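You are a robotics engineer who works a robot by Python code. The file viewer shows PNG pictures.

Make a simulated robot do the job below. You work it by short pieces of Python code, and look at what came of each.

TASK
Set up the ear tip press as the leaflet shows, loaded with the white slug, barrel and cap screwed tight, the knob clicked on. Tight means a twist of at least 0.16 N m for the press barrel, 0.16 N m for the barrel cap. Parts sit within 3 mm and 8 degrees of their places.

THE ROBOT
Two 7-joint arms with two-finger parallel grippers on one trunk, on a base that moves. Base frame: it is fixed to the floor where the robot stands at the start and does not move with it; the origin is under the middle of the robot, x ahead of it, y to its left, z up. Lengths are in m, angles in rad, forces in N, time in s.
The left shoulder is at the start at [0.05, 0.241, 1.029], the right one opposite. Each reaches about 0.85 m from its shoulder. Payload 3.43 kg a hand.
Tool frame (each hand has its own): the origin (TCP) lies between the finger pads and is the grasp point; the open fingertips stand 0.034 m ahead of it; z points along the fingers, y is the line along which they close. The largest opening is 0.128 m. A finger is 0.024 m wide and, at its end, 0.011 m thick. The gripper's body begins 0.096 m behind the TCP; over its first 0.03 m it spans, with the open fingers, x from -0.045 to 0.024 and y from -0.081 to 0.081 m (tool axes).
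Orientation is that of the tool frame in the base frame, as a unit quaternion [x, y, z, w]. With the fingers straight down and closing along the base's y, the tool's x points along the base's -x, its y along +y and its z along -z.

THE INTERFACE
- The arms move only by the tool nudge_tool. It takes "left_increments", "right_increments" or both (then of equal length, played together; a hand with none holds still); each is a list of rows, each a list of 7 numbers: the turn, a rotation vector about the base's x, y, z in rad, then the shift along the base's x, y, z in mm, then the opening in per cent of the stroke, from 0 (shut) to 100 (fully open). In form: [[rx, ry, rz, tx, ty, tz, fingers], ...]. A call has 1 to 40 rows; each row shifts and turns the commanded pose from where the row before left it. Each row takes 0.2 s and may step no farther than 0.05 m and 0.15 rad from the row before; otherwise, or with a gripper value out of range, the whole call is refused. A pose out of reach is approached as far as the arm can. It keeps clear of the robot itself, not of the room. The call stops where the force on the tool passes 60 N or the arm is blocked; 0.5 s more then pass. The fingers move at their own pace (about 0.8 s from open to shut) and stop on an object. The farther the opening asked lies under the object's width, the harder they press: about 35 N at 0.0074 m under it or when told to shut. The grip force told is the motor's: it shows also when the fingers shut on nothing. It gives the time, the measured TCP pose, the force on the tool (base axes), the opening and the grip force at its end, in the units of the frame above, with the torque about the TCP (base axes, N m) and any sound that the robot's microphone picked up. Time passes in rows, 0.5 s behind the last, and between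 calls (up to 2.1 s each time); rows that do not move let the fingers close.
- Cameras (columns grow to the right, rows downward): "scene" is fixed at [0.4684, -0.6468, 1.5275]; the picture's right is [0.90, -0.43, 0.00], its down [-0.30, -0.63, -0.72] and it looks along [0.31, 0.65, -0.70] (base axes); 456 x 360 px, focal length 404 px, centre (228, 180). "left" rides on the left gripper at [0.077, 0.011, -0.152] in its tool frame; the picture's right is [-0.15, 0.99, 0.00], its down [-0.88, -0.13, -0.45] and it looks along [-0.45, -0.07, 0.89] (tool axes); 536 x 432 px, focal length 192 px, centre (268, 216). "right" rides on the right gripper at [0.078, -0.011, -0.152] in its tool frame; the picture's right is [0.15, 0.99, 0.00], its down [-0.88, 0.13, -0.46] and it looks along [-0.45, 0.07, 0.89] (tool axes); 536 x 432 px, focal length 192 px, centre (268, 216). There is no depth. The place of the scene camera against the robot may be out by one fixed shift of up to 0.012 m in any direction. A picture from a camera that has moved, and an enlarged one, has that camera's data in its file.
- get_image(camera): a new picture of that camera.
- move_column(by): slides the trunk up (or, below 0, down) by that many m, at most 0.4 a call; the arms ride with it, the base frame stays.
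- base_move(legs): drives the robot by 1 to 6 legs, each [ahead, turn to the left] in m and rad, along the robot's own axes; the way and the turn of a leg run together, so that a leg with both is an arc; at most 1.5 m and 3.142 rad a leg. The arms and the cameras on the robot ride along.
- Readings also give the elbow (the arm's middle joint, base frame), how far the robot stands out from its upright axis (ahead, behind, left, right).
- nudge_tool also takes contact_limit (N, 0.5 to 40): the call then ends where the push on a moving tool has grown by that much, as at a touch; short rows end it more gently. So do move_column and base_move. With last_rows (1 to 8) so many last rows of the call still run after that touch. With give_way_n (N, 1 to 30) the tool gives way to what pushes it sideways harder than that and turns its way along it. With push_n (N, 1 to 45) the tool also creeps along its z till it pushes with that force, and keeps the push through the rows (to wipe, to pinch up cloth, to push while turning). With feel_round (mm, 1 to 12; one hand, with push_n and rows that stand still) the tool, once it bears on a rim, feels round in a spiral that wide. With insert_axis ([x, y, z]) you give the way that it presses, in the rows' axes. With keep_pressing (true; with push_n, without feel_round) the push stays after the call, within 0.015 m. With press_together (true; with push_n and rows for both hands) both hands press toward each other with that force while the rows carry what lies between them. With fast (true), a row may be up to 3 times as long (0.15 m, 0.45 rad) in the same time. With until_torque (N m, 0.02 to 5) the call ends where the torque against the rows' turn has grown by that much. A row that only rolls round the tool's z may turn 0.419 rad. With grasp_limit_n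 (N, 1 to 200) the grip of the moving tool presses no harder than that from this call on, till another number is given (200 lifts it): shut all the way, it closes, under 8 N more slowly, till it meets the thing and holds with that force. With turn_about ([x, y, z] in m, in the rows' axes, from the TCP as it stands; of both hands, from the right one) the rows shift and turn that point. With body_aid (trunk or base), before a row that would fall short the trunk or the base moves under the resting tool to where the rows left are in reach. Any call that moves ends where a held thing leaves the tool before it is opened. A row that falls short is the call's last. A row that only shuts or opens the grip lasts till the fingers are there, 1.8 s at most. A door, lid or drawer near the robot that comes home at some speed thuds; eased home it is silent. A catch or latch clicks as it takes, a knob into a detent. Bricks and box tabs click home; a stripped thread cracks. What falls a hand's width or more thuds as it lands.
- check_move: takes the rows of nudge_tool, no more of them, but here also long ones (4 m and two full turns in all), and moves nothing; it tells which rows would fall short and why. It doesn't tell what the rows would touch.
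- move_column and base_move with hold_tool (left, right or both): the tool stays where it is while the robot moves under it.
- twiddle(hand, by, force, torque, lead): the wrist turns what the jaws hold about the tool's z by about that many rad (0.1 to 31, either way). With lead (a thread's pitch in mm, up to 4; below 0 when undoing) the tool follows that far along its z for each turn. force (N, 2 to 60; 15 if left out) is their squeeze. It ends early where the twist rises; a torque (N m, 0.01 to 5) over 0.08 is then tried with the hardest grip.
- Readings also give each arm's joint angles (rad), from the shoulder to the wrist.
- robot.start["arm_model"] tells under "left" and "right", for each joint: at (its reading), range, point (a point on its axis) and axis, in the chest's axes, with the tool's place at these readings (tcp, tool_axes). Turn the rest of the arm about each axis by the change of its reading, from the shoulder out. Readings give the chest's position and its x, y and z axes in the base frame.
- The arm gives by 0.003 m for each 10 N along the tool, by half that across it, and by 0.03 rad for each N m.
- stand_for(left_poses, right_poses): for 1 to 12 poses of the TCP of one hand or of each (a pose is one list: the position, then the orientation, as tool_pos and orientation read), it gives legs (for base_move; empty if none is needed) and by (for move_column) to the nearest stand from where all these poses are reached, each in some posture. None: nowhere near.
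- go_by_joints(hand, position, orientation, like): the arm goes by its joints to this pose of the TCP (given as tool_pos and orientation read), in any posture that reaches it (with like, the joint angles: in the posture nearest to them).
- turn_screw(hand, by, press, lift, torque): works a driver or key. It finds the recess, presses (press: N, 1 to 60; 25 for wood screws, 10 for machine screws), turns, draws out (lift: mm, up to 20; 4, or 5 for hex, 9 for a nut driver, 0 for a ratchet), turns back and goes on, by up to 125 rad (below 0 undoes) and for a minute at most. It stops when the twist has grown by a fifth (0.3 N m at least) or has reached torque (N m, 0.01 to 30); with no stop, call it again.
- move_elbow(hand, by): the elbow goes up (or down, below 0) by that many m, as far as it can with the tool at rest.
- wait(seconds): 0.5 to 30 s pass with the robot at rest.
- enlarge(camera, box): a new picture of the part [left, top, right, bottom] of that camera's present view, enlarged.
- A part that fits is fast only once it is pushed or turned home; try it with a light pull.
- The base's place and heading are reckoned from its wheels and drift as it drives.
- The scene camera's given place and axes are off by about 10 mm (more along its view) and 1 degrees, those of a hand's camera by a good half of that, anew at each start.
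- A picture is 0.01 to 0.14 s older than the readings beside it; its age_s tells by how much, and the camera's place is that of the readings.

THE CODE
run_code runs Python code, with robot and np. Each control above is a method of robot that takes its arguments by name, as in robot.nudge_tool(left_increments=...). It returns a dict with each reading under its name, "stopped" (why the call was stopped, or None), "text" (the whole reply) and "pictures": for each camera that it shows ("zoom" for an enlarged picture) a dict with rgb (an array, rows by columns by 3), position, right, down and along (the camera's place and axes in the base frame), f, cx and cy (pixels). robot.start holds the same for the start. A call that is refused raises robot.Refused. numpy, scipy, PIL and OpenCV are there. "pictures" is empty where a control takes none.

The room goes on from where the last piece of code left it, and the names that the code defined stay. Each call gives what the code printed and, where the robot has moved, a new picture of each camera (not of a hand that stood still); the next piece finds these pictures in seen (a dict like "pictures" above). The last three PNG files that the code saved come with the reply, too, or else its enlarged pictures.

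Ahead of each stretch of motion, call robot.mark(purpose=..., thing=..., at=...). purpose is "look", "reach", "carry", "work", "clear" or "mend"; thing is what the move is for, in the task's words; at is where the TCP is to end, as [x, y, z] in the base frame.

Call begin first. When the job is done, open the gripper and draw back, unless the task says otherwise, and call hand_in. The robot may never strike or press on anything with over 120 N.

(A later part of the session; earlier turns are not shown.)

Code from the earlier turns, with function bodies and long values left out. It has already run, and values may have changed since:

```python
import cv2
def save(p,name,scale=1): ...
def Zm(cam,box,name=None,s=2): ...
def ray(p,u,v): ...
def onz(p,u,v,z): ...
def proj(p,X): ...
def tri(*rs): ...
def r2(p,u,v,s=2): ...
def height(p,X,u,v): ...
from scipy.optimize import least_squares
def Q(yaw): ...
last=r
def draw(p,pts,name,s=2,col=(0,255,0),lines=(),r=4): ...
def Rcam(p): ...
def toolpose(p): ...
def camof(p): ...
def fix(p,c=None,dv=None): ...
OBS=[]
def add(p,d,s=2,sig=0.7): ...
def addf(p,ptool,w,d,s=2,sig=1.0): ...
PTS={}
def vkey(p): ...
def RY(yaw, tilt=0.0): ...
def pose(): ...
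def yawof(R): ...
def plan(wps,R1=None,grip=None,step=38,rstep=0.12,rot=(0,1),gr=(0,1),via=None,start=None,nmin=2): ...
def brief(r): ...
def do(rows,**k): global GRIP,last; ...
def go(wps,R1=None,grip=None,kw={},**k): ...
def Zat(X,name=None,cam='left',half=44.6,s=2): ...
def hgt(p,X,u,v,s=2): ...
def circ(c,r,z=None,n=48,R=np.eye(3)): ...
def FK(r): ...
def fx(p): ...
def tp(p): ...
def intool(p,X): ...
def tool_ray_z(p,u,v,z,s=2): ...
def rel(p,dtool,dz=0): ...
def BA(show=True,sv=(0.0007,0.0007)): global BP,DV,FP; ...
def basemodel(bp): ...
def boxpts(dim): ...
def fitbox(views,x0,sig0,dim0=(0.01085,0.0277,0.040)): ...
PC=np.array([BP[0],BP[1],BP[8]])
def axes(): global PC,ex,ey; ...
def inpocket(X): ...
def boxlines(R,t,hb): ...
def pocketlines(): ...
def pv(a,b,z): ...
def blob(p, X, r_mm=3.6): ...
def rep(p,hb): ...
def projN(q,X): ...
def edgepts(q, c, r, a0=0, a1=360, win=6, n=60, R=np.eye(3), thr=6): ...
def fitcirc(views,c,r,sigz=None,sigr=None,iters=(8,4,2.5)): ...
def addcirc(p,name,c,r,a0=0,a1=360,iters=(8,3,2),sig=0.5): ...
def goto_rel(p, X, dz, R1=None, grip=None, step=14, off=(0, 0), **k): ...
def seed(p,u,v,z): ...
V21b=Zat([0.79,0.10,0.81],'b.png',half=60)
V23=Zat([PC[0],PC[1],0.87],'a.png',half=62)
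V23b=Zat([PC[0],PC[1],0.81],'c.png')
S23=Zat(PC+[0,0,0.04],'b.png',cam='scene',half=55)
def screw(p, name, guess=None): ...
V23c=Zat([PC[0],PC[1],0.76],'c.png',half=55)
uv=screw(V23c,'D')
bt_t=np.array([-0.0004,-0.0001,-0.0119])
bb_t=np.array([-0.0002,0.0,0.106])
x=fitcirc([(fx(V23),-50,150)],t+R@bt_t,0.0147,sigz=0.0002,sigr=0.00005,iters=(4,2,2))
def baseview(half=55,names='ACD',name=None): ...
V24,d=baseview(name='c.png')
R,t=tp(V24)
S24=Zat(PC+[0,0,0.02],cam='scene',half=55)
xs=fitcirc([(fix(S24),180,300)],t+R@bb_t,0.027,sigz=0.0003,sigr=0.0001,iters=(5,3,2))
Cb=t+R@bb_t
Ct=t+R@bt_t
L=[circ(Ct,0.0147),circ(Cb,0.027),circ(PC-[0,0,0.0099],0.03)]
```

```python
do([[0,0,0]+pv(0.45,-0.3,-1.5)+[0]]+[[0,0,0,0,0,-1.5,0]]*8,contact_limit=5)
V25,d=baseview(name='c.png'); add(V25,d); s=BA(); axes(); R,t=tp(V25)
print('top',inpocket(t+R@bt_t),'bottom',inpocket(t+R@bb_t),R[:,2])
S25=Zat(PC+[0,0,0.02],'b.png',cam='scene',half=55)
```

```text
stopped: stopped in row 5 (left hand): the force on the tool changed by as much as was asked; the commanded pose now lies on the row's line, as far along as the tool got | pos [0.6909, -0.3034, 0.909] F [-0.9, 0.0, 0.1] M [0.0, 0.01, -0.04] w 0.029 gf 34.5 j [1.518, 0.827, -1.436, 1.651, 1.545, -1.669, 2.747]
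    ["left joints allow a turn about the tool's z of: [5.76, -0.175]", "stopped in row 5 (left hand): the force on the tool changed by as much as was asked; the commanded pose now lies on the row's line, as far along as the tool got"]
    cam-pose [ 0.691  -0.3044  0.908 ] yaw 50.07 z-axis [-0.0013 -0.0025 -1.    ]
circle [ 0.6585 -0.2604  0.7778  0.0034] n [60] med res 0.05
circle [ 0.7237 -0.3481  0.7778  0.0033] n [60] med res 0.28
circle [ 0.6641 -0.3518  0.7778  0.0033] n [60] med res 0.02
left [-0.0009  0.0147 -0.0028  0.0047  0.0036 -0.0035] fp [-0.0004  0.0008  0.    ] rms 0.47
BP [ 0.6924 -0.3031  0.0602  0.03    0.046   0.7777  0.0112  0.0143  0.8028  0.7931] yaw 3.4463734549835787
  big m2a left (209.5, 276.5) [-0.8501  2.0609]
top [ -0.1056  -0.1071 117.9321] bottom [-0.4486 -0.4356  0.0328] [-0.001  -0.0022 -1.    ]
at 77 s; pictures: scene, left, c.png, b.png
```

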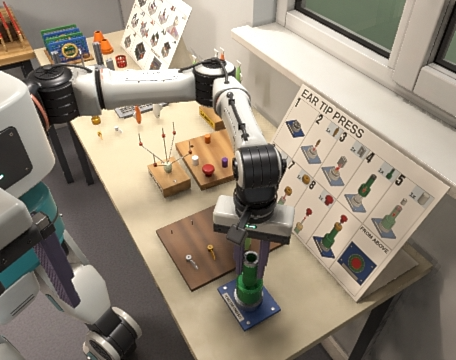

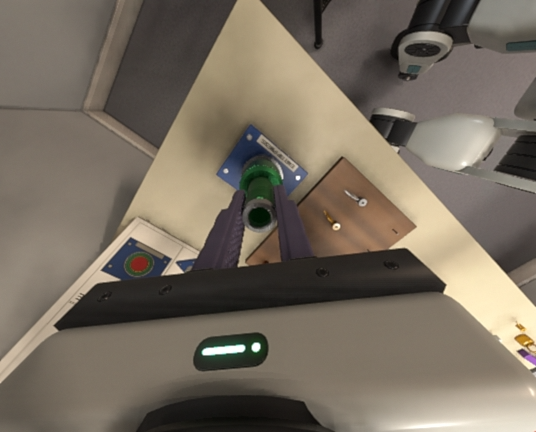

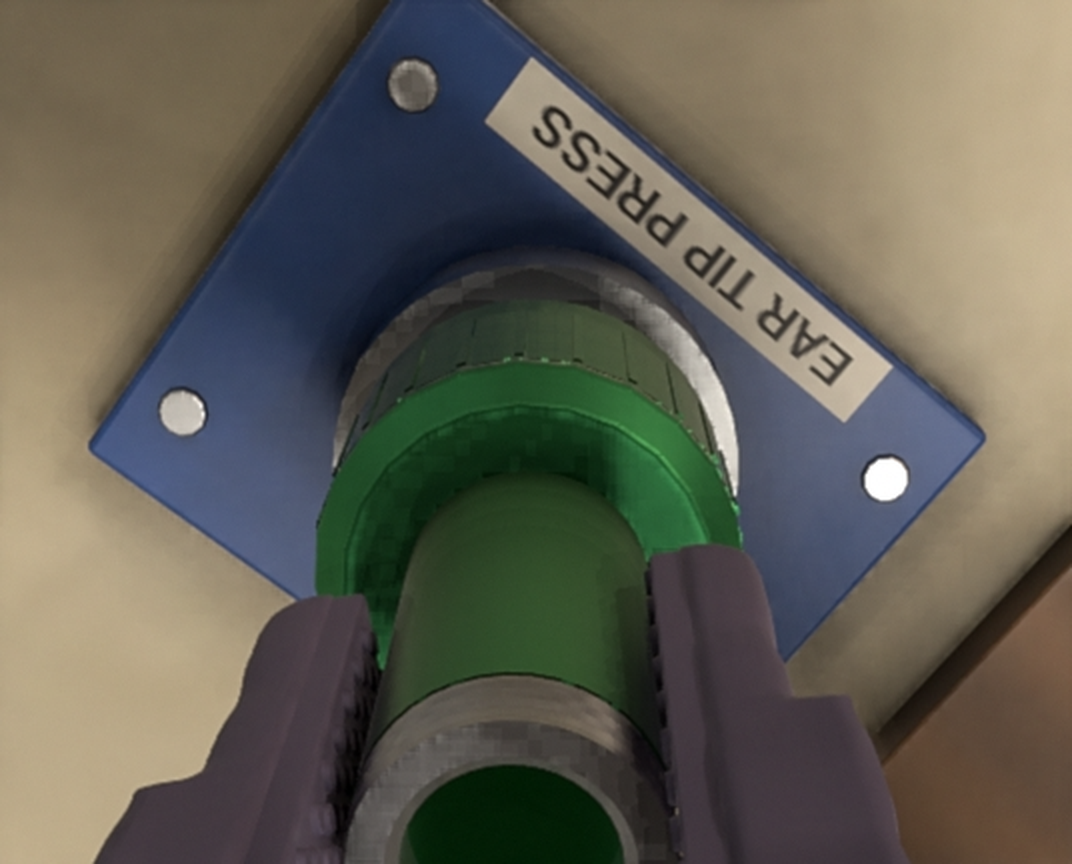

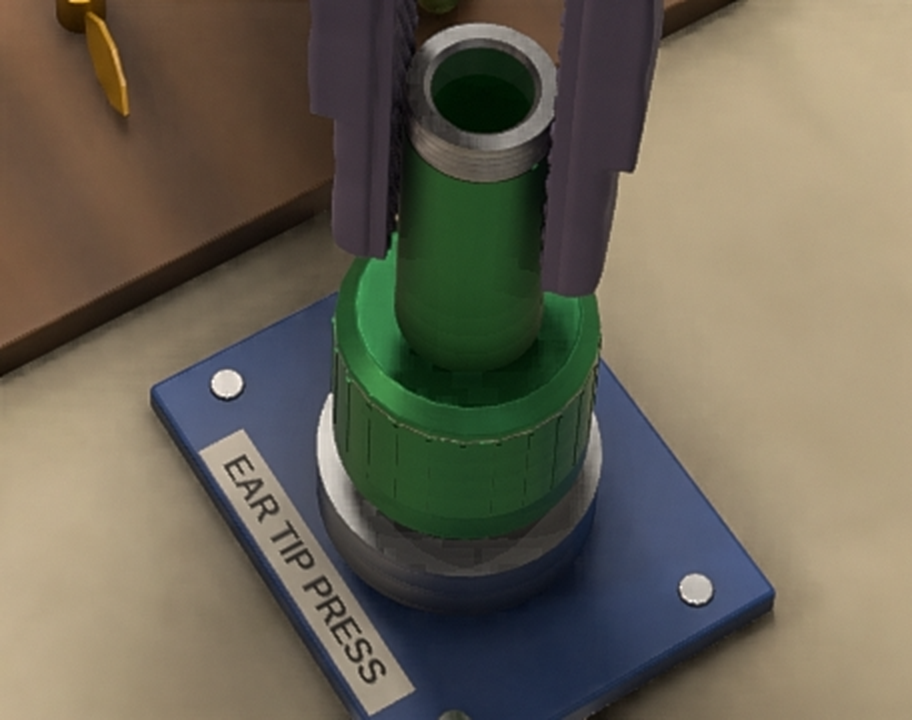

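```python
robot.mark(purpose='work',thing='press barrel',at=[PC[0],PC[1],0.90])
rows=[[0,0,-0.05]+pv(0.5,0.45,0)+[0]]+[[0,0,-0.14,0,0,0,0]]*11
r=do(rows,push_n=6,until_torque=0.15,grasp_limit_n=20)
S26=Zat(PC+[0,0,0.02],'b.png',cam='scene',half=55)
V26=Zat([PC[0],PC[1],0.765],'a.png',half=55)
```

```text
stopped: None | pos [0.6909, -0.303, 0.9085] F [-4.6, 0.3, 2.9] M [0.03, -0.07, 0.03] w 0.029 gf 21.8 j [1.487, 0.824, -1.395, 1.646, 1.527, -1.689, 1.152]
    ["left joints allow a turn about the tool's z of: [4.014, -1.745]"]
    cam-pose [ 0.693  -0.3015  0.9097] yaw -41.08 z-axis [-0.0049  0.0038 -1.    ]
at 80 s; pictures: scene, left, b.png, a.png
```

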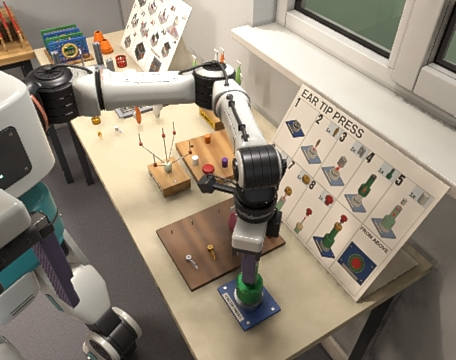

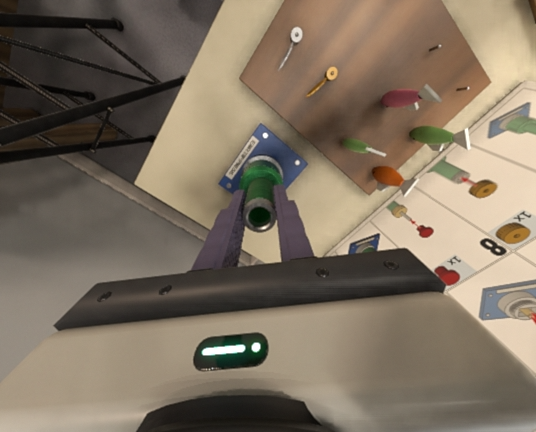

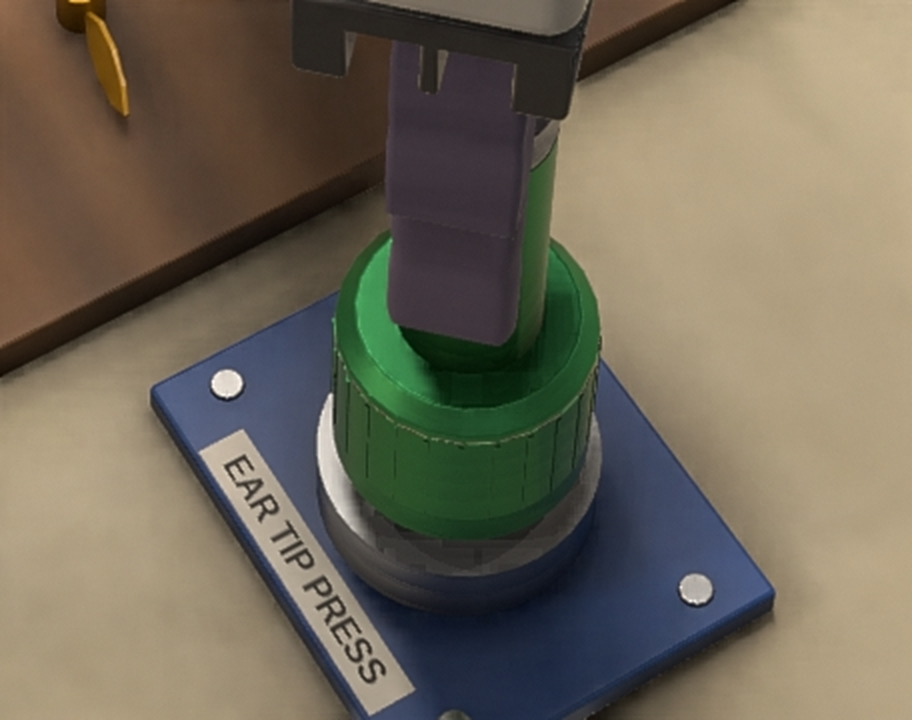

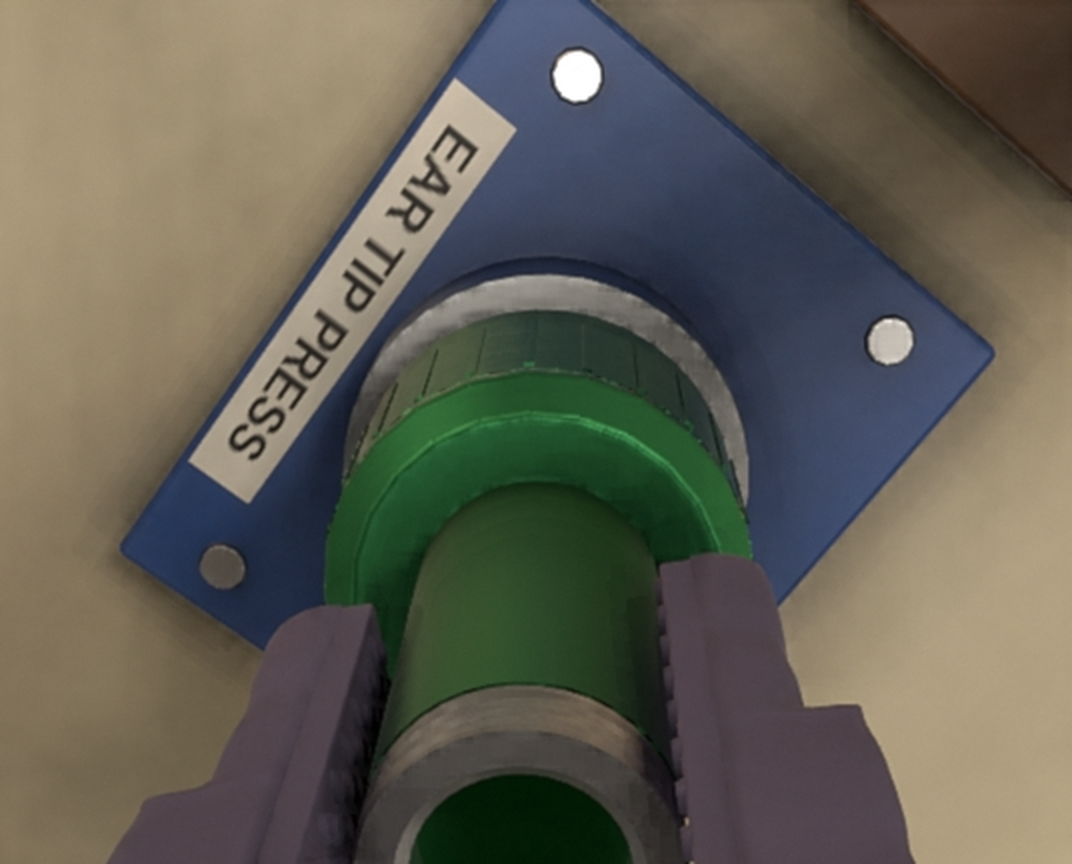

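```python
d={n:screw(V26,n) for n in 'ABD'}; add(V26,d); s=BA(); axes(); R,t=tp(V26)
print('top',inpocket(t+R@bt_t),'bottom',inpocket(t+R@bb_t),R[:,2])
def nutz(S,z0):
    q=fix(S); best=None
    e=edgepts(q,np.array([PC[0],PC[1],z0]),0.0268,195,285,win=4,n=60)
    def res(z):
        P=np.array([onz(q,u,v,z[0]) for u,v in e]); return (np.linalg.norm(P[:,:2]-PC[:2],axis=1)-0.0268)*1000
    s=least_squares(res,[z0],x_scale=0.001,loss='cauchy',f_scale=0.2); return (s.x[0]-PC[2])*1000,len(e)
def shift(Sa,Sb,box):
    a=cv2.cvtColor(Sa['rgb'],cv2.COLOR_RGB2GRAY).astype(np.float32); b=cv2.cvtColor(Sb['rgb'],cv2.COLOR_RGB2GRAY).astype(np.float32)
    x0,y0,x1,y1=box; m=cv2.matchTemplate(b[y0-20:y1+20,x0-6:x1+6],a[y0:y1,x0:x1],cv2.TM_CCOEFF_NORMED); j,i=np.unravel_index(m.argmax(),m.shape)
    dy=(m[j+1,i]-m[j-1,i])/(2*(2*m[j,i]-m[j+1,i]-m[j-1,i])); return i-6,j-20+dy,m.max()
print(nutz(S25,PC[2]),nutz(S26,PC[2]),shift(S25,S26,(200,195,275,225)))
print('px per mm of height',proj(fix(S26),PC+[0,0,0.039])-proj(fix(S26),PC+[0,0,0.04]))
```

```text
circle [ 0.6608 -0.2572  0.7777  0.0033] n [60] med res 0.06
circle [ 0.7209 -0.2542  0.7777  0.0034] n [60] med res 0.05
circle [ 0.6653 -0.3495  0.7777  0.0036] n [60] med res 0.04
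left [-0.0012  0.0147 -0.0029  0.0047  0.0036 -0.0034] fp [-0.0004  0.0008  0.    ] rms 0.51
BP [ 0.6925 -0.303   0.0599  0.03    0.046   0.7776  0.0112  0.0143  0.8027  0.793 ] yaw 3.4306849706948266
  big m2a left (209.5, 276.5) [-0.8505  2.0576]
  big B left (np.float64(445.27587436959766), np.float64(170.67754454910516)) [-0.4986 -2.1951]
  big D left (np.float64(111.17859363273416), np.float64(283.62752792551225)) [2.3025 1.8496]
top [  0.0001  -0.2425 118.5017] bottom [-0.659   0.4125  0.6051] [-0.0052  0.0035 -1.    ]
(np.float64(-1.1275934276747668), 50) (np.float64(-1.2907793090931596), 46) (np.int64(1), np.float64(0.5979520380496979), np.float32(0.8091175))
px per mm of height [-0.0889  1.3725]
at 80 s; pictures: none, as the robot has not moved
```

```python
OBS[:]=[o for o in OBS if not(o[0] is V26 and o[1]=='D')]
rows=[[0,0,-0.1,-0.5,0,0,0]]+[[0,0,-0.145,0,0,0,0]]*26
print(robot.check_move(left_increments=rows)['text'])
r=do(rows,push_n=6,until_torque=0.15)
S27=Zat(PC+[0,0,0.02],'b.png',cam='scene',half=55)
V27=Zat([PC[0],PC[1],0.765],'a.png',half=55)
print(nutz(S27,PC[2]-0.002),shift(S25,S27,(200,195,275,225)))
```

```text
every row is in reach
stopped: None | pos [0.692, -0.3042, 0.9073] F [-2.6, -1.8, 2.7] M [0.06, 0.0, 0.04] w 0.029 gf 21.8 j [1.443, 0.82, -1.335, 1.651, 1.494, -1.716, -2.714]
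    ["left joints allow a turn about the tool's z of: [0.175, -5.76]"]
    cam-pose [ 0.6924 -0.3029  0.9075] yaw 97.47 z-axis [-0.0009 -0.0028 -1.    ]
(np.float64(-2.7231895402481943), 51) (np.int64(1), np.float64(2.0269402898848057), np.float32(0.8295788))
at 86 s; pictures: scene, left, b.png, a.png
```

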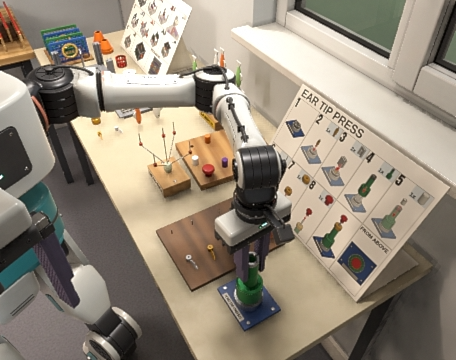

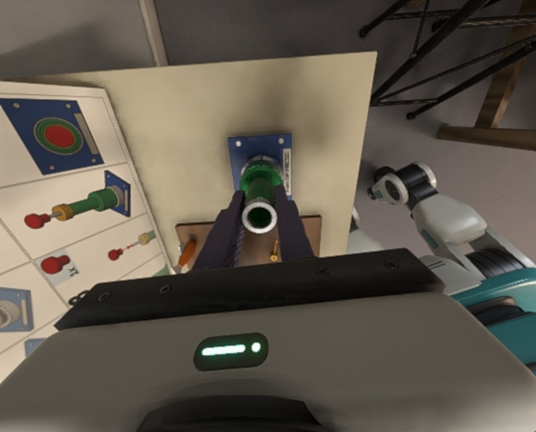

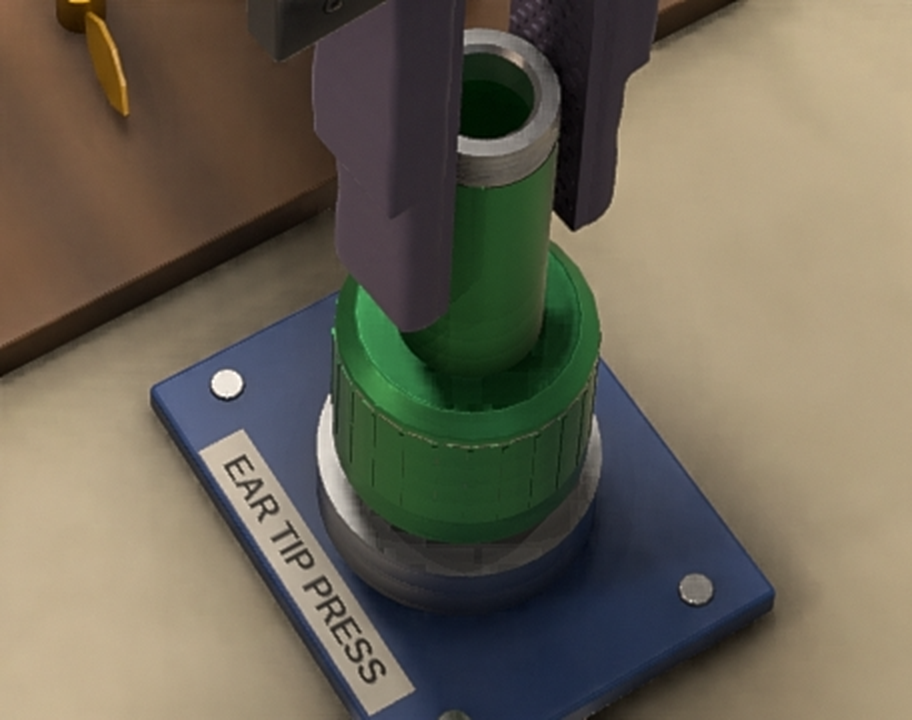

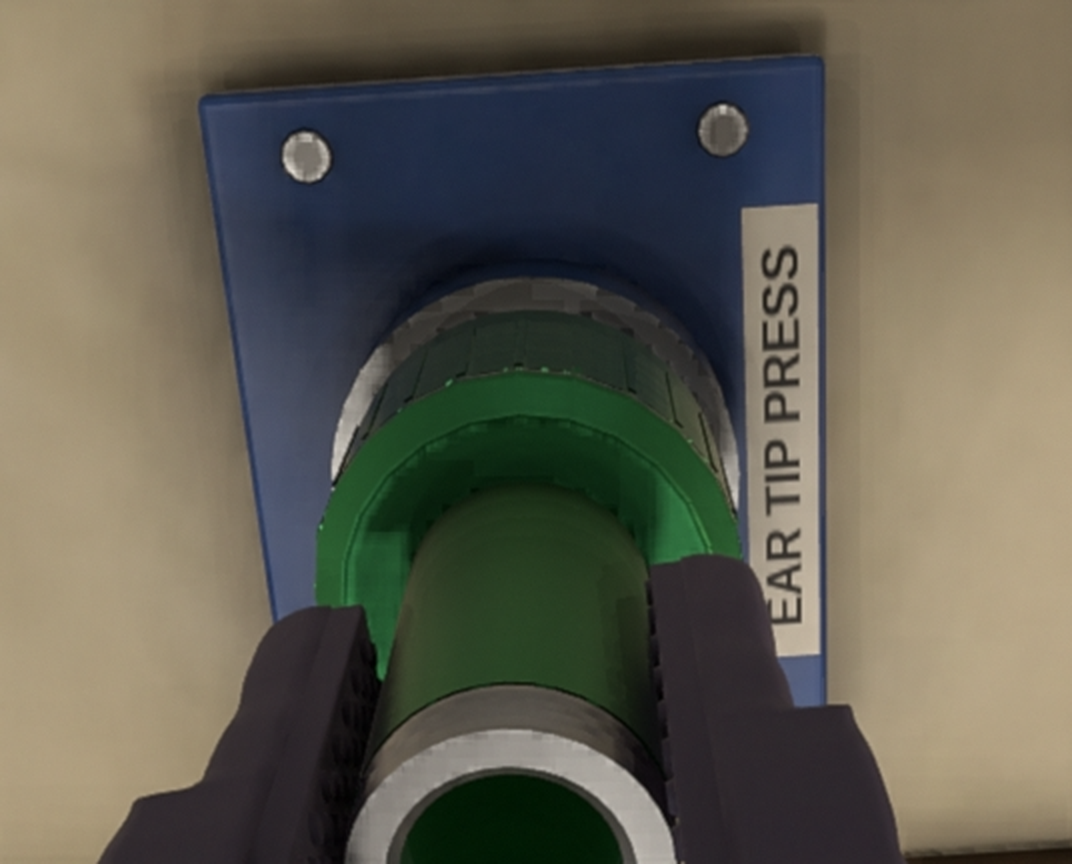

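```python
def room(r):
    l=[x for x in r['text'].split('\n') if 'allow a turn' in x][0]; return eval(l.split(':')[1])
def rollback(total,op,dz=0.0,dxy=(0,0)):
    n=int(np.ceil(total/0.40))+1; w=np.ones(n); w[0]=w[-1]=0.5; w*=total/w.sum()
    return do([[0,0,0,dxy[0],dxy[1],dz,op],[0,0,0,0,0,0,op]]+[[0,0,float(a),0,0,0,op] for a in w])
def stroke(total,step=0.28,gl=10,push=2.5,ut=0.12):
    n=int(np.ceil(total/step))
    robot.nudge_tool(left_increments=[[0,0,0,0,0,0,0]],grasp_limit_n=gl)
    return do([[0,0,-total/n,0,0,0,0]]*n,push_n=push,until_torque=ut)
rollback(5.6,31,dxy=(-0.3,-0.2))
print(room(last))
stroke(5.55)
S28=Zat(PC+[0,0,0.02],'b.png',cam='scene',half=55)
print(nutz(S28,PC[2]-0.004),shift(S25,S28,(200,195,275,225)))
```

```text
stopped: None | pos [0.6922, -0.3035, 0.9045] F [-0.5, -0.1, 0.6] M [0.03, -0.02, 0.0] w 0.0392 gf 0.1 j [1.307, 0.791, -1.161, 1.653, 1.4, -1.801, 2.875]
    ["left joints allow a turn about the tool's z of: [5.76, -0.175]"]
    cam-pose [ 0.6923 -0.3028  0.9045] yaw 58.23 z-axis [-0.001  -0.0008 -1.    ]
[5.76, -0.175]
stopped: None | pos [0.6928, -0.3035, 0.902] F [-1.1, -0.2, 2.2] M [-0.02, 0.0, 0.05] w 0.0294 gf 6.7 j [1.36, 0.805, -1.243, 1.649, 1.438, -1.758, -2.677]
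    ["left joints allow a turn about the tool's z of: [0.349, -5.76]"]
    cam-pose [ 0.6935 -0.3037  0.9026] yaw 99.83 z-axis [-0.0006  0.0035 -1.    ]
(np.float64(-4.460022099398553), 50) (np.int64(0), np.float64(4.678340584039688), np.float32(0.8439661))
at 97 s; pictures: scene, left, b.png
```

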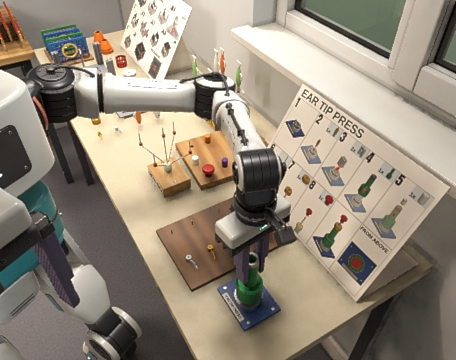

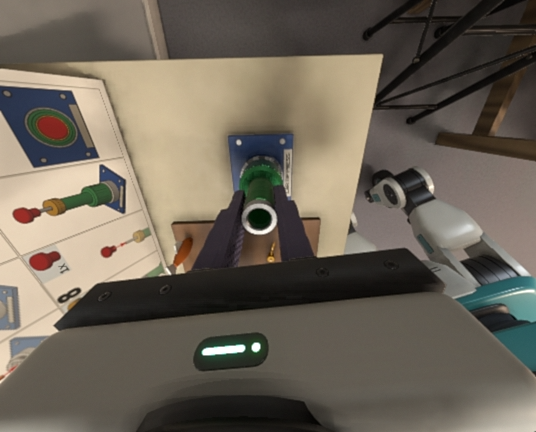

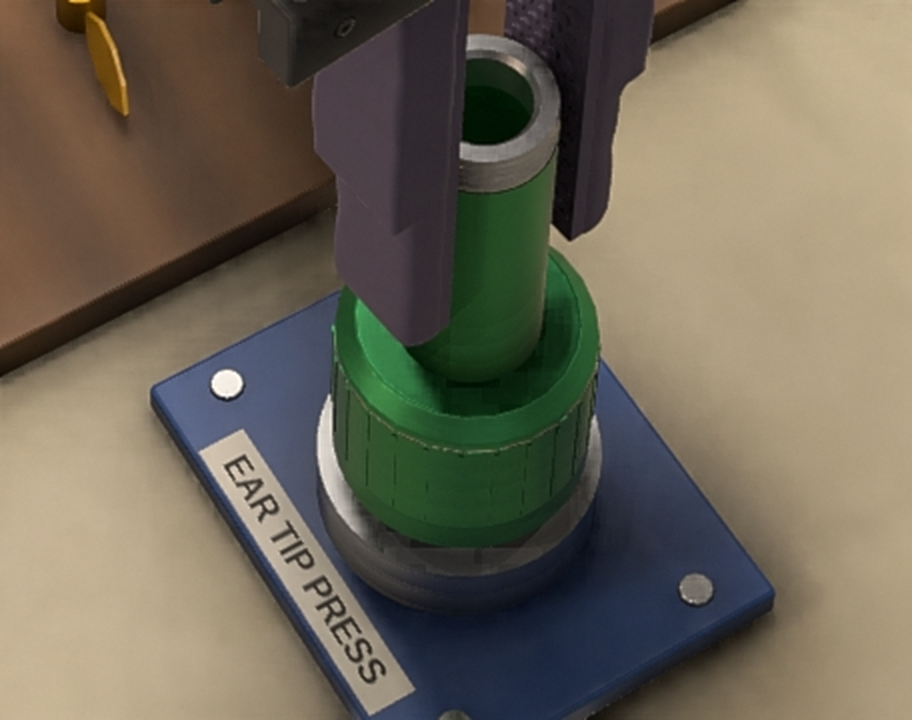

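```python
rollback(5.55,31,dz=1.5)
stroke(5.55,gl=14)
S29=Zat(PC+[0,0,0.02],'b.png',cam='scene',half=55)
print(nutz(S29,PC[2]-0.006),shift(S25,S29,(200,195,275,225)))
```

```text
stopped: None | pos [0.6919, -0.3036, 0.9043] F [-0.6, 0.3, 0.3] M [-0.01, -0.04, 0.03] w 0.039 gf 0.1 j [1.276, 0.78, -1.122, 1.648, 1.377, -1.822, 2.866]
    ["left joints allow a turn about the tool's z of: [5.76, -0.175]"]
    cam-pose [ 0.6942 -0.3039  0.9039] yaw 58.1 z-axis [-0.0029  0.0019 -1.    ]
stopped: None | pos [0.6927, -0.3033, 0.902] F [-2.3, 0.6, 0.9] M [-0.04, 0.04, 0.03] w 0.03 gf 13.6 j [1.347, 0.805, -1.232, 1.651, 1.431, -1.759, -2.681]
    ["left joints allow a turn about the tool's z of: [0.349, -5.76]"]
    cam-pose [ 0.6917 -0.3019  0.9013] yaw 99.75 z-axis [-0.0015  0.0016 -1.    ]
(np.float64(-6.096154309879753), 49) (np.int64(0), np.float64(6.870397940278053), np.float32(0.8196709))
at 106 s; pictures: scene, b.png
```

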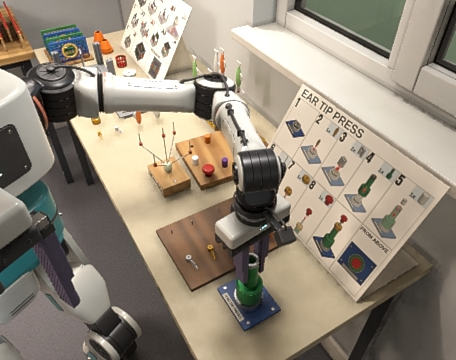

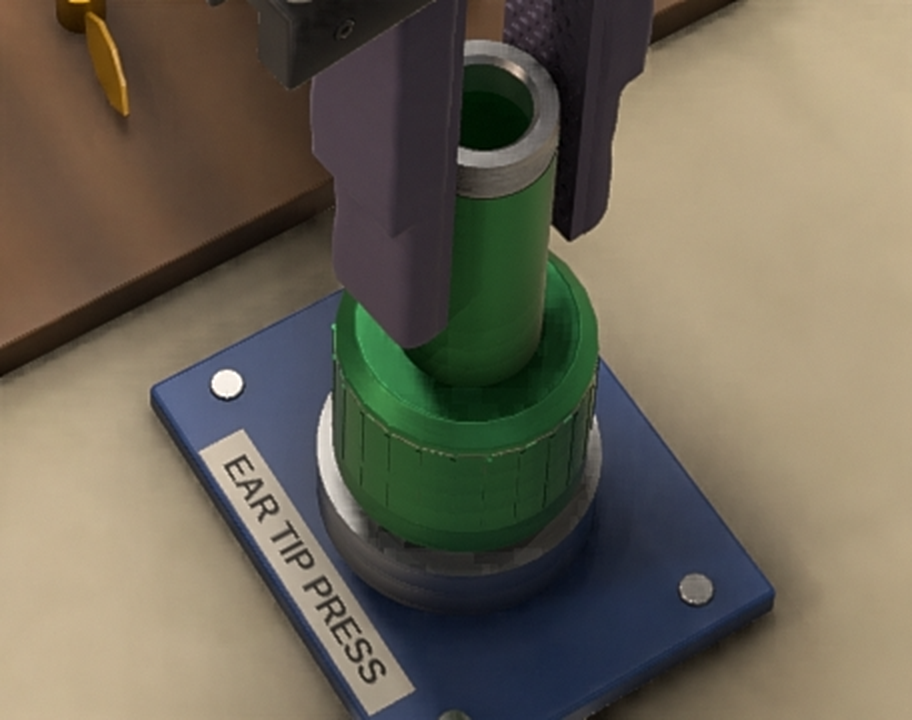

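```python
rollback(5.55,31,dz=0.5)
stroke(5.55,gl=14,step=0.2)
S30=Zat(PC+[0,0,0.02],'b.png',cam='scene',half=55)
print(nutz(S30,PC[2]-0.0075),shift(S25,S30,(200,195,275,225)))
```

```text
stopped: None | pos [0.6928, -0.3034, 0.902] F [0.3, 0.1, 0.6] M [0.0, 0.0, 0.0] w 0.0399 gf 0.3 j [1.257, 0.777, -1.1, 1.651, 1.365, -1.831, 2.866]
    ["left joints allow a turn about the tool's z of: [5.76, -0.175]"]
    cam-pose [ 0.6926 -0.3029  0.9029] yaw 58.34 z-axis [-0.0028  0.004  -1.    ]
stopped: stopped in row 12 (left hand): the torque grew by the amount asked; the commanded pose is now the measured one | pos [0.6918, -0.3034, 0.9007] F [-0.6, -0.8, -0.5] M [0.02, -0.01, -0.21] w 0.0289 gf 13.1 j [1.29, 0.787, -1.15, 1.651, 1.388, -1.801, 0.787]
    ["left joints allow a turn about the tool's z of: [3.665, -2.269]", 'stopped in row 12 (left hand): the torque grew by the amount asked; the commanded pose is now the measured one']
    cam-pose [ 0.6936 -0.3025  0.9013] yaw -61.06 z-axis [-0.0013  0.0003 -1.    ]
(np.float64(-6.735635260157746), 49) (np.int64(0), np.float64(7.847990691661835), np.float32(0.8471216))
at 115 s; pictures: scene, left, b.png
```

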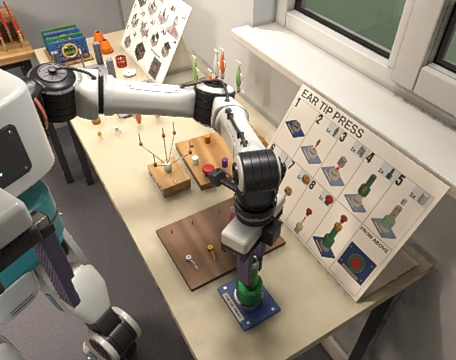

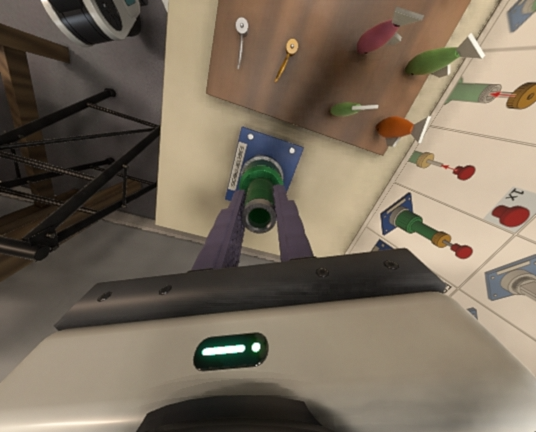

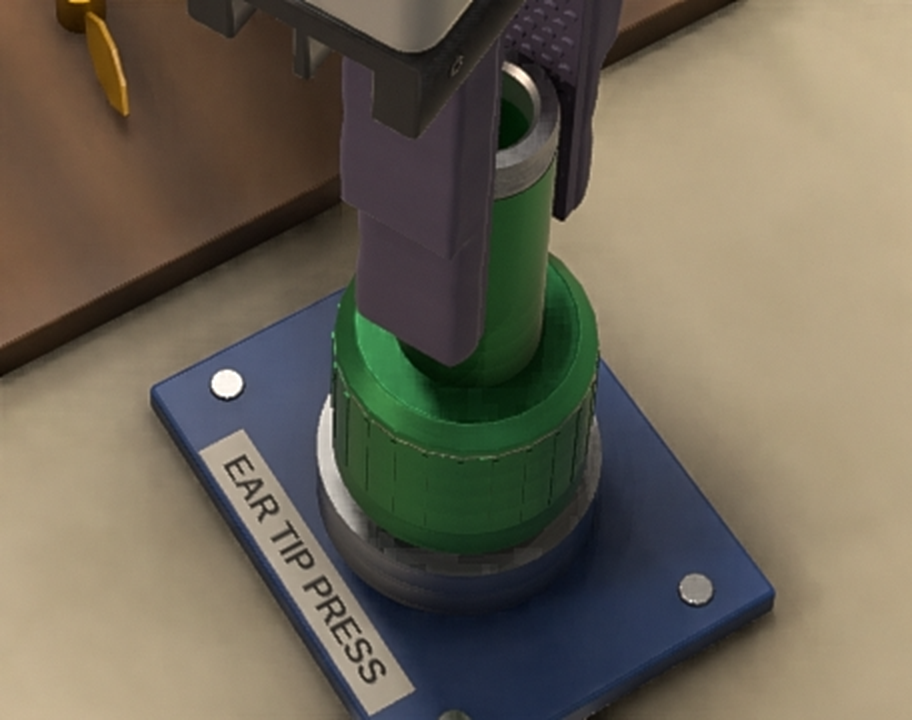

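```python
def snug(a,n=2,**k):
    r=robot.nudge_tool(left_increments=[[0,0,-a/n,0,0,0,0]]*n+[[0,0,0,0,0,0,0]]*2,**k)
    print('Mz',r['left_moment'],'F',r['left_force'],'j7',r['left_joint angles'][6],'yaw',round(yawof(pose()[1]),2),'gf',r['left_grip_force'],[l for l in r['text'].split('\n') if 'sound' in l or 'mean' in l or 'heard' in l]); return r
last=snug(0.025,grasp_limit_n=22)
for i in range(4):
    if last['left_moment'][2]>=0.24: break
    last=snug(0.02)
```

```text
Mz [0.03, 0.0, 0.22] F [-1.0, -0.3, 0.1] j7 0.777 yaw -61.83 gf 20.6 ['left_mean force: [-0.52, 0.62, -0.24]', 'right_mean force: [-0.31, -0.09, 0.52]']
Mz [-0.02, 0.01, 0.19] F [0.2, 0.5, 0.6] j7 0.757 yaw -62.84 gf 20.5 ['left_mean force: [-0.52, -0.18, -0.1]', 'right_mean force: [-0.04, 0.0, 0.03]']
Mz [-0.01, 0.02, 0.22] F [-0.6, 0.6, 0.7] j7 0.738 yaw -63.91 gf 21.3 ['left_mean force: [-0.08, -0.07, -0.17]', 'right_mean force: [-0.08, 0.36, -0.57]']
Mz [0.0, 0.01, 0.26] F [0.2, -0.7, -0.2] j7 0.721 yaw -64.98 gf 20.8 ['left_mean force: [-0.63, -0.18, 0.03]', 'right_mean force: [0.27, -0.16, 0.09]']
at 118 s; pictures: scene, left
```

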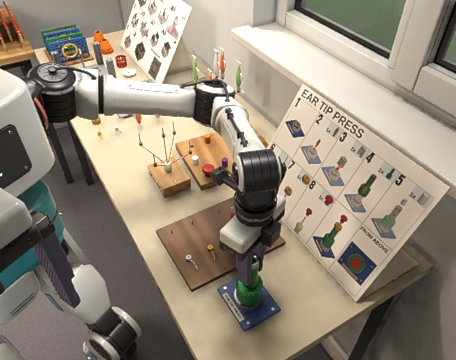

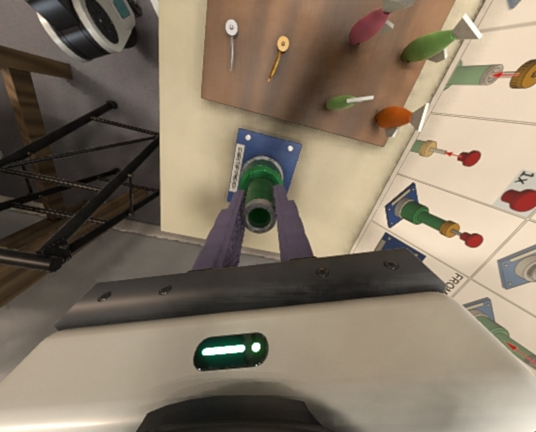

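```python
last=snug(0.07,n=3)
S31=Zat(PC+[0,0,0.03],'b.png',cam='scene',half=55)
```

```text
Mz [0.0, 0.01, 0.28] F [-0.3, -0.5, -0.3] j7 0.648 yaw -69.2 gf 20.6 ['left_mean force: [-0.21, 0.22, 0.06]', 'right_mean force: [-0.28, 0.24, 0.47]']
at 119 s; pictures: scene, left, b.png
```

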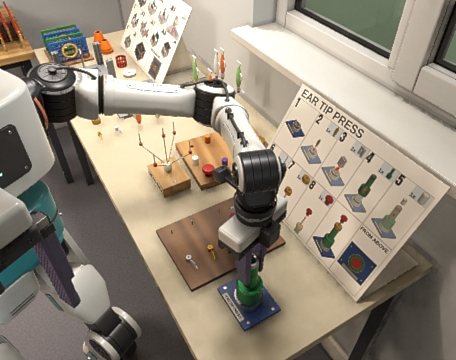

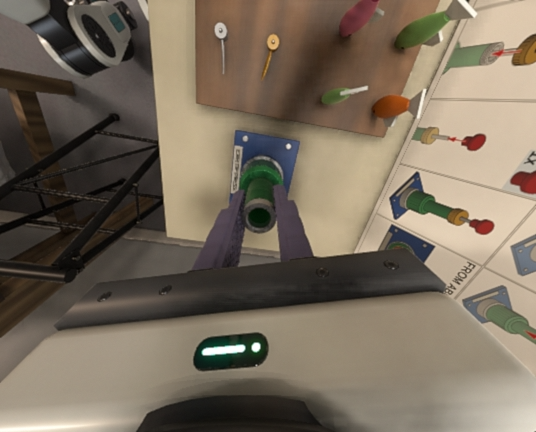

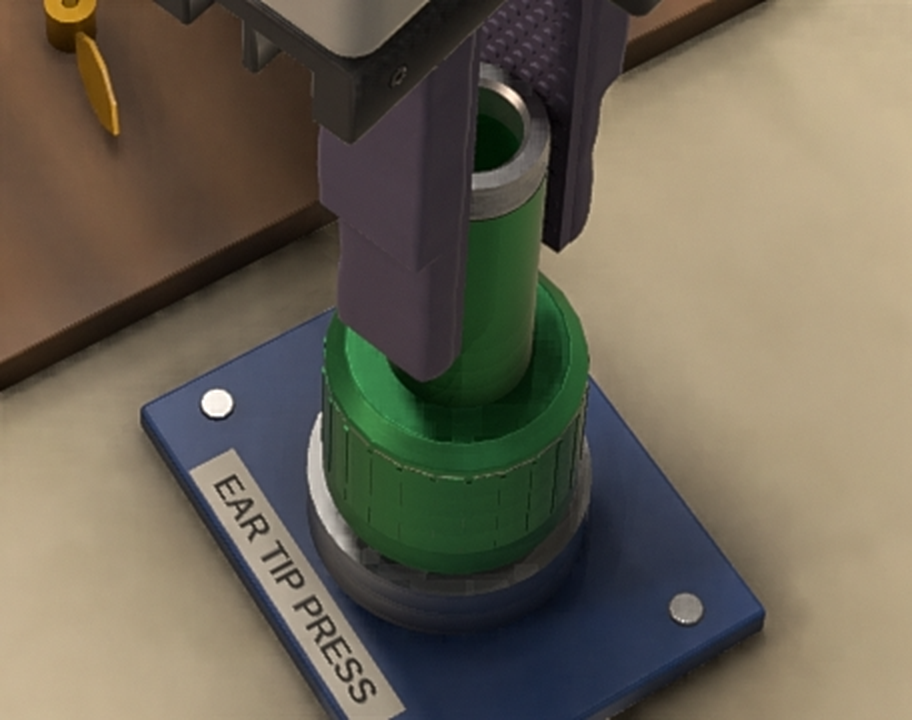

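```python
robot.mark(purpose='clear',thing='press barrel',at=[PC[0],PC[1],0.90])
do([[0,0,0,0,0,0,32]])
W=PTS['white'].copy(); print(W)
robot.mark(purpose='reach',thing='white slug',at=[W[0],W[1],0.843])
t,R=pose()
go([[t[0],t[1],0.935],[t[0]+0.002,t[1]+0.004,0.968],[0.73,-0.17,0.995],[0.765,0.03,0.995],[W[0]+0.002,W[1]-0.003,0.955],[W[0],W[1],0.885]],RY(4),grip=32,rot=(0.15,0.7))
V32=Zat(W,'a.png'); V32b=Zat([0.775,0.068,0.815],'b.png'); S32=Zat(PC+[0,0,0.06],'c.png',cam='scene',half=58)
```

```text
stopped: None | pos [0.6918, -0.3035, 0.9007] F [0.9, 0.0, -0.4] M [0.01, 0.0, 0.04] w 0.0409 gf 0.0 j [1.292, 0.787, -1.154, 1.649, 1.389, -1.799, 0.641]
    ["left joints allow a turn about the tool's z of: [3.665, -2.443]"]
    cam-pose [ 0.6923 -0.3026  0.9012] yaw -69.59 z-axis [-0.0015  0.0026 -1.    ]
[0.7599 0.1244 0.8167]
25 rows
stopped: None | pos [0.7612, 0.1227, 0.8845] F [0.4, 0.6, -0.4] M [-0.01, -0.01, 0.0] w 0.0409 gf 0.0 j [1.426, 2.3, -1.532, 2.239, 1.606, -1.457, 1.066]
    ["left joints allow a turn about the tool's z of: [4.014, -1.92]"]
    cam-pose [0.7623 0.1237 0.8844] yaw 4.2 z-axis [-0.004  -0.0004 -1.    ]
at 125 s; pictures: scene, left, a.png, b.png, c.png
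```

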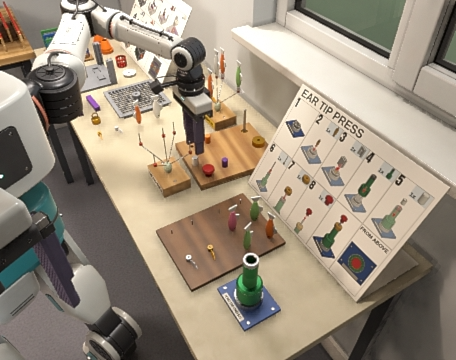

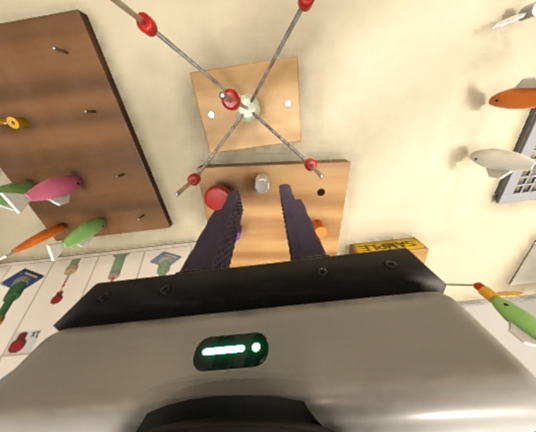

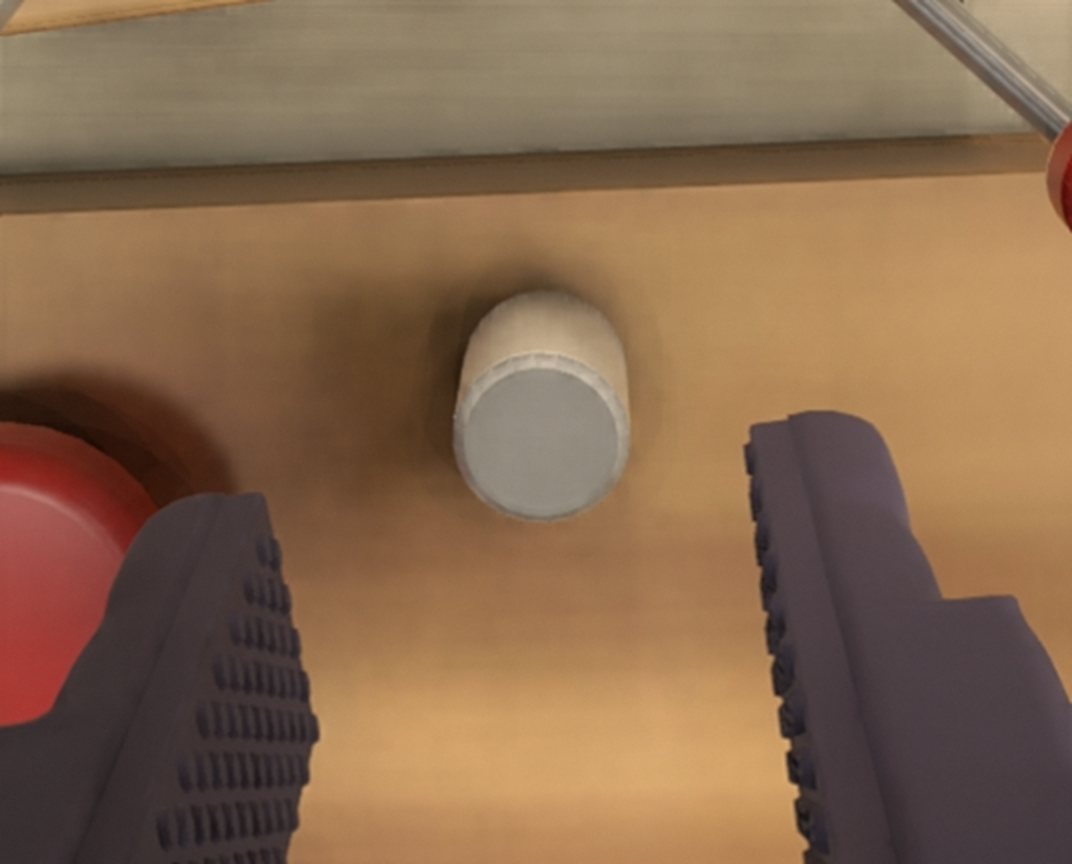

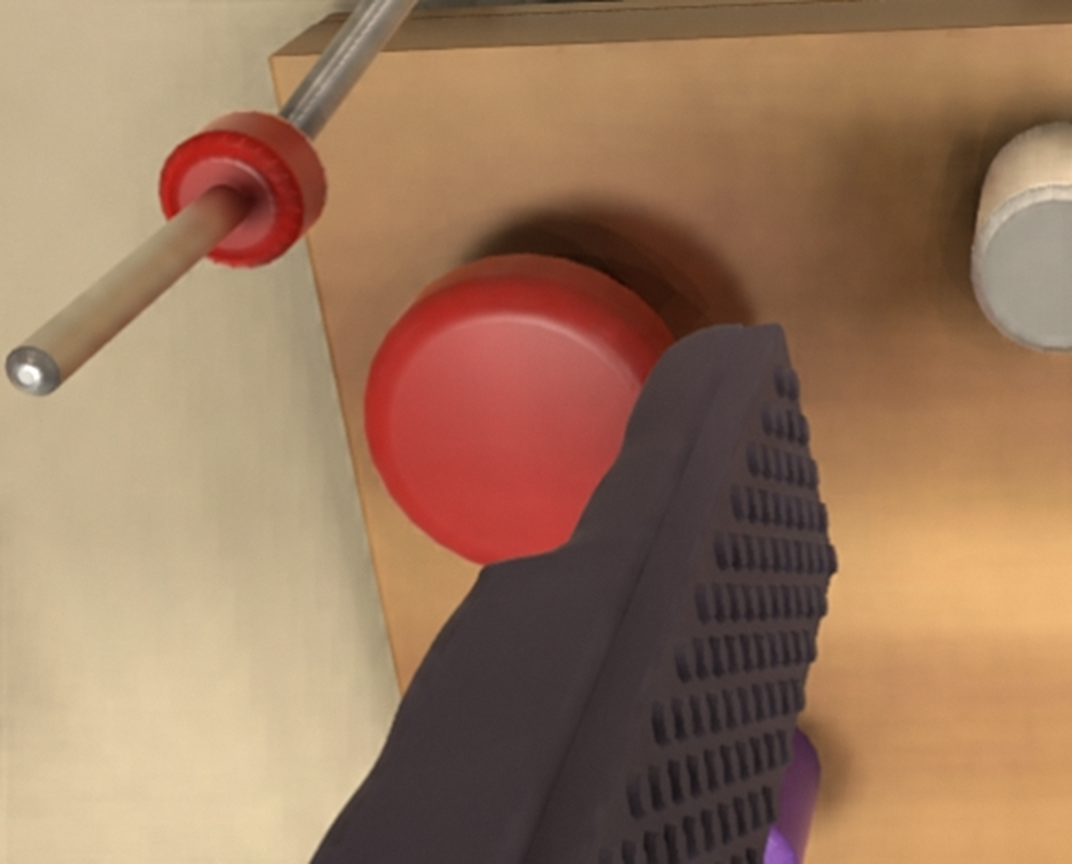

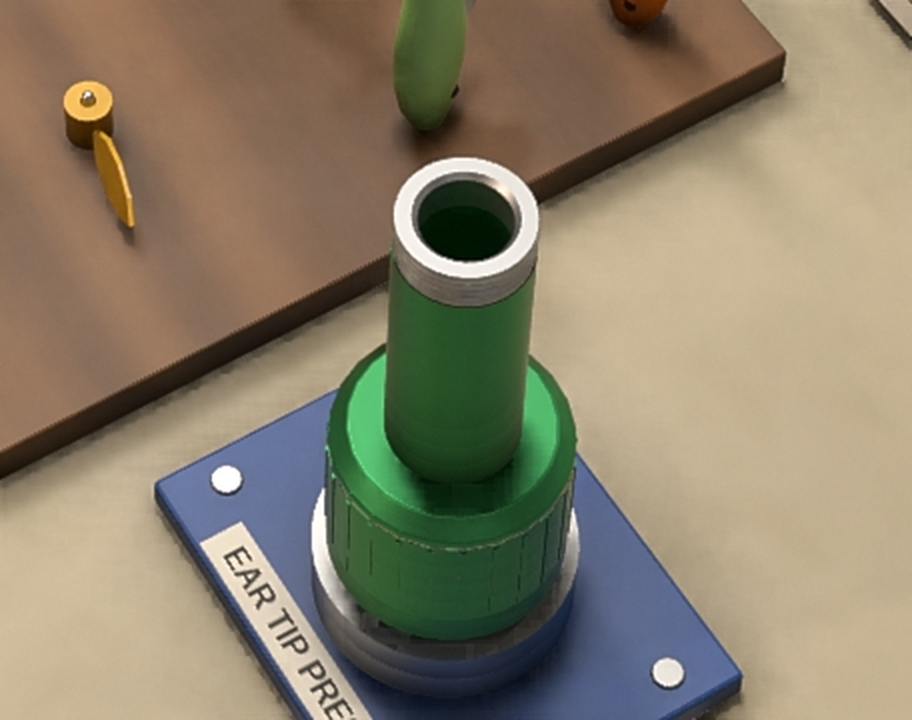

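```python
add(V32,{'white':(542,442)}); add(V32b,{'bnr':(271,57)}); add(V32b,{'rigfr':(31,373)},sig=1.5)
V32c=Zat([0.677,0.117,0.805],half=60)
for n in('rigscrew','rigscrew2'): add(V32c,{n:screw(V32c,n)})
s=BA(); axes(); W=PTS['white'].copy(); print(W,intool(V32,W))
fitcirc([(fx(V32),-60,60)],W-[0,0,0.001],0.009,sigz=0.0002,iters=(3,2))
zc=tp(V32)[1][2]
goto_rel(V32,W,W[2]-0.009+0.034-zc,RY(4),grip=22,rot=(0,0.5),gr=(0,0.3))
V33=Zat(W,'a.png')
```

```text
circle [0.6801 0.0753 0.8039 0.0033] n [60] med res 0.22
circle [0.675  0.159  0.8039 0.0033] n [60] med res 0.11
left [-0.001   0.0147 -0.0029  0.0047  0.0036 -0.0034] fp [-0.0004  0.0008  0.    ] rms 0.48
BP [ 0.6925 -0.303   0.06    0.03    0.046   0.7775  0.0112  0.0143  0.8026  0.793 ] yaw 3.4403595707986803
  big m2a left (209.5, 276.5) [-0.8435  2.0701]
[0.7599 0.1244 0.8167] [0.0016 0.0011 0.068 ]
circle [0.7599 0.1243 0.8157 0.0091] n [56] med res 0.32
4 rows
stopped: None | pos [0.7586, 0.1248, 0.8436] F [0.0, -0.4, 0.7] M [0.05, 0.04, -0.01] w 0.028 gf 0.0 j [1.45, 2.286, -1.723, 2.243, 1.471, -1.33, 1.084]
    ["left joints allow a turn about the tool's z of: [4.014, -1.92]"]
    cam-pose [0.7589 0.1249 0.8433] yaw 3.73 z-axis [ 0.0097  0.0017 -1.    ]
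at 127 s; pictures: scene, left, a.png
```

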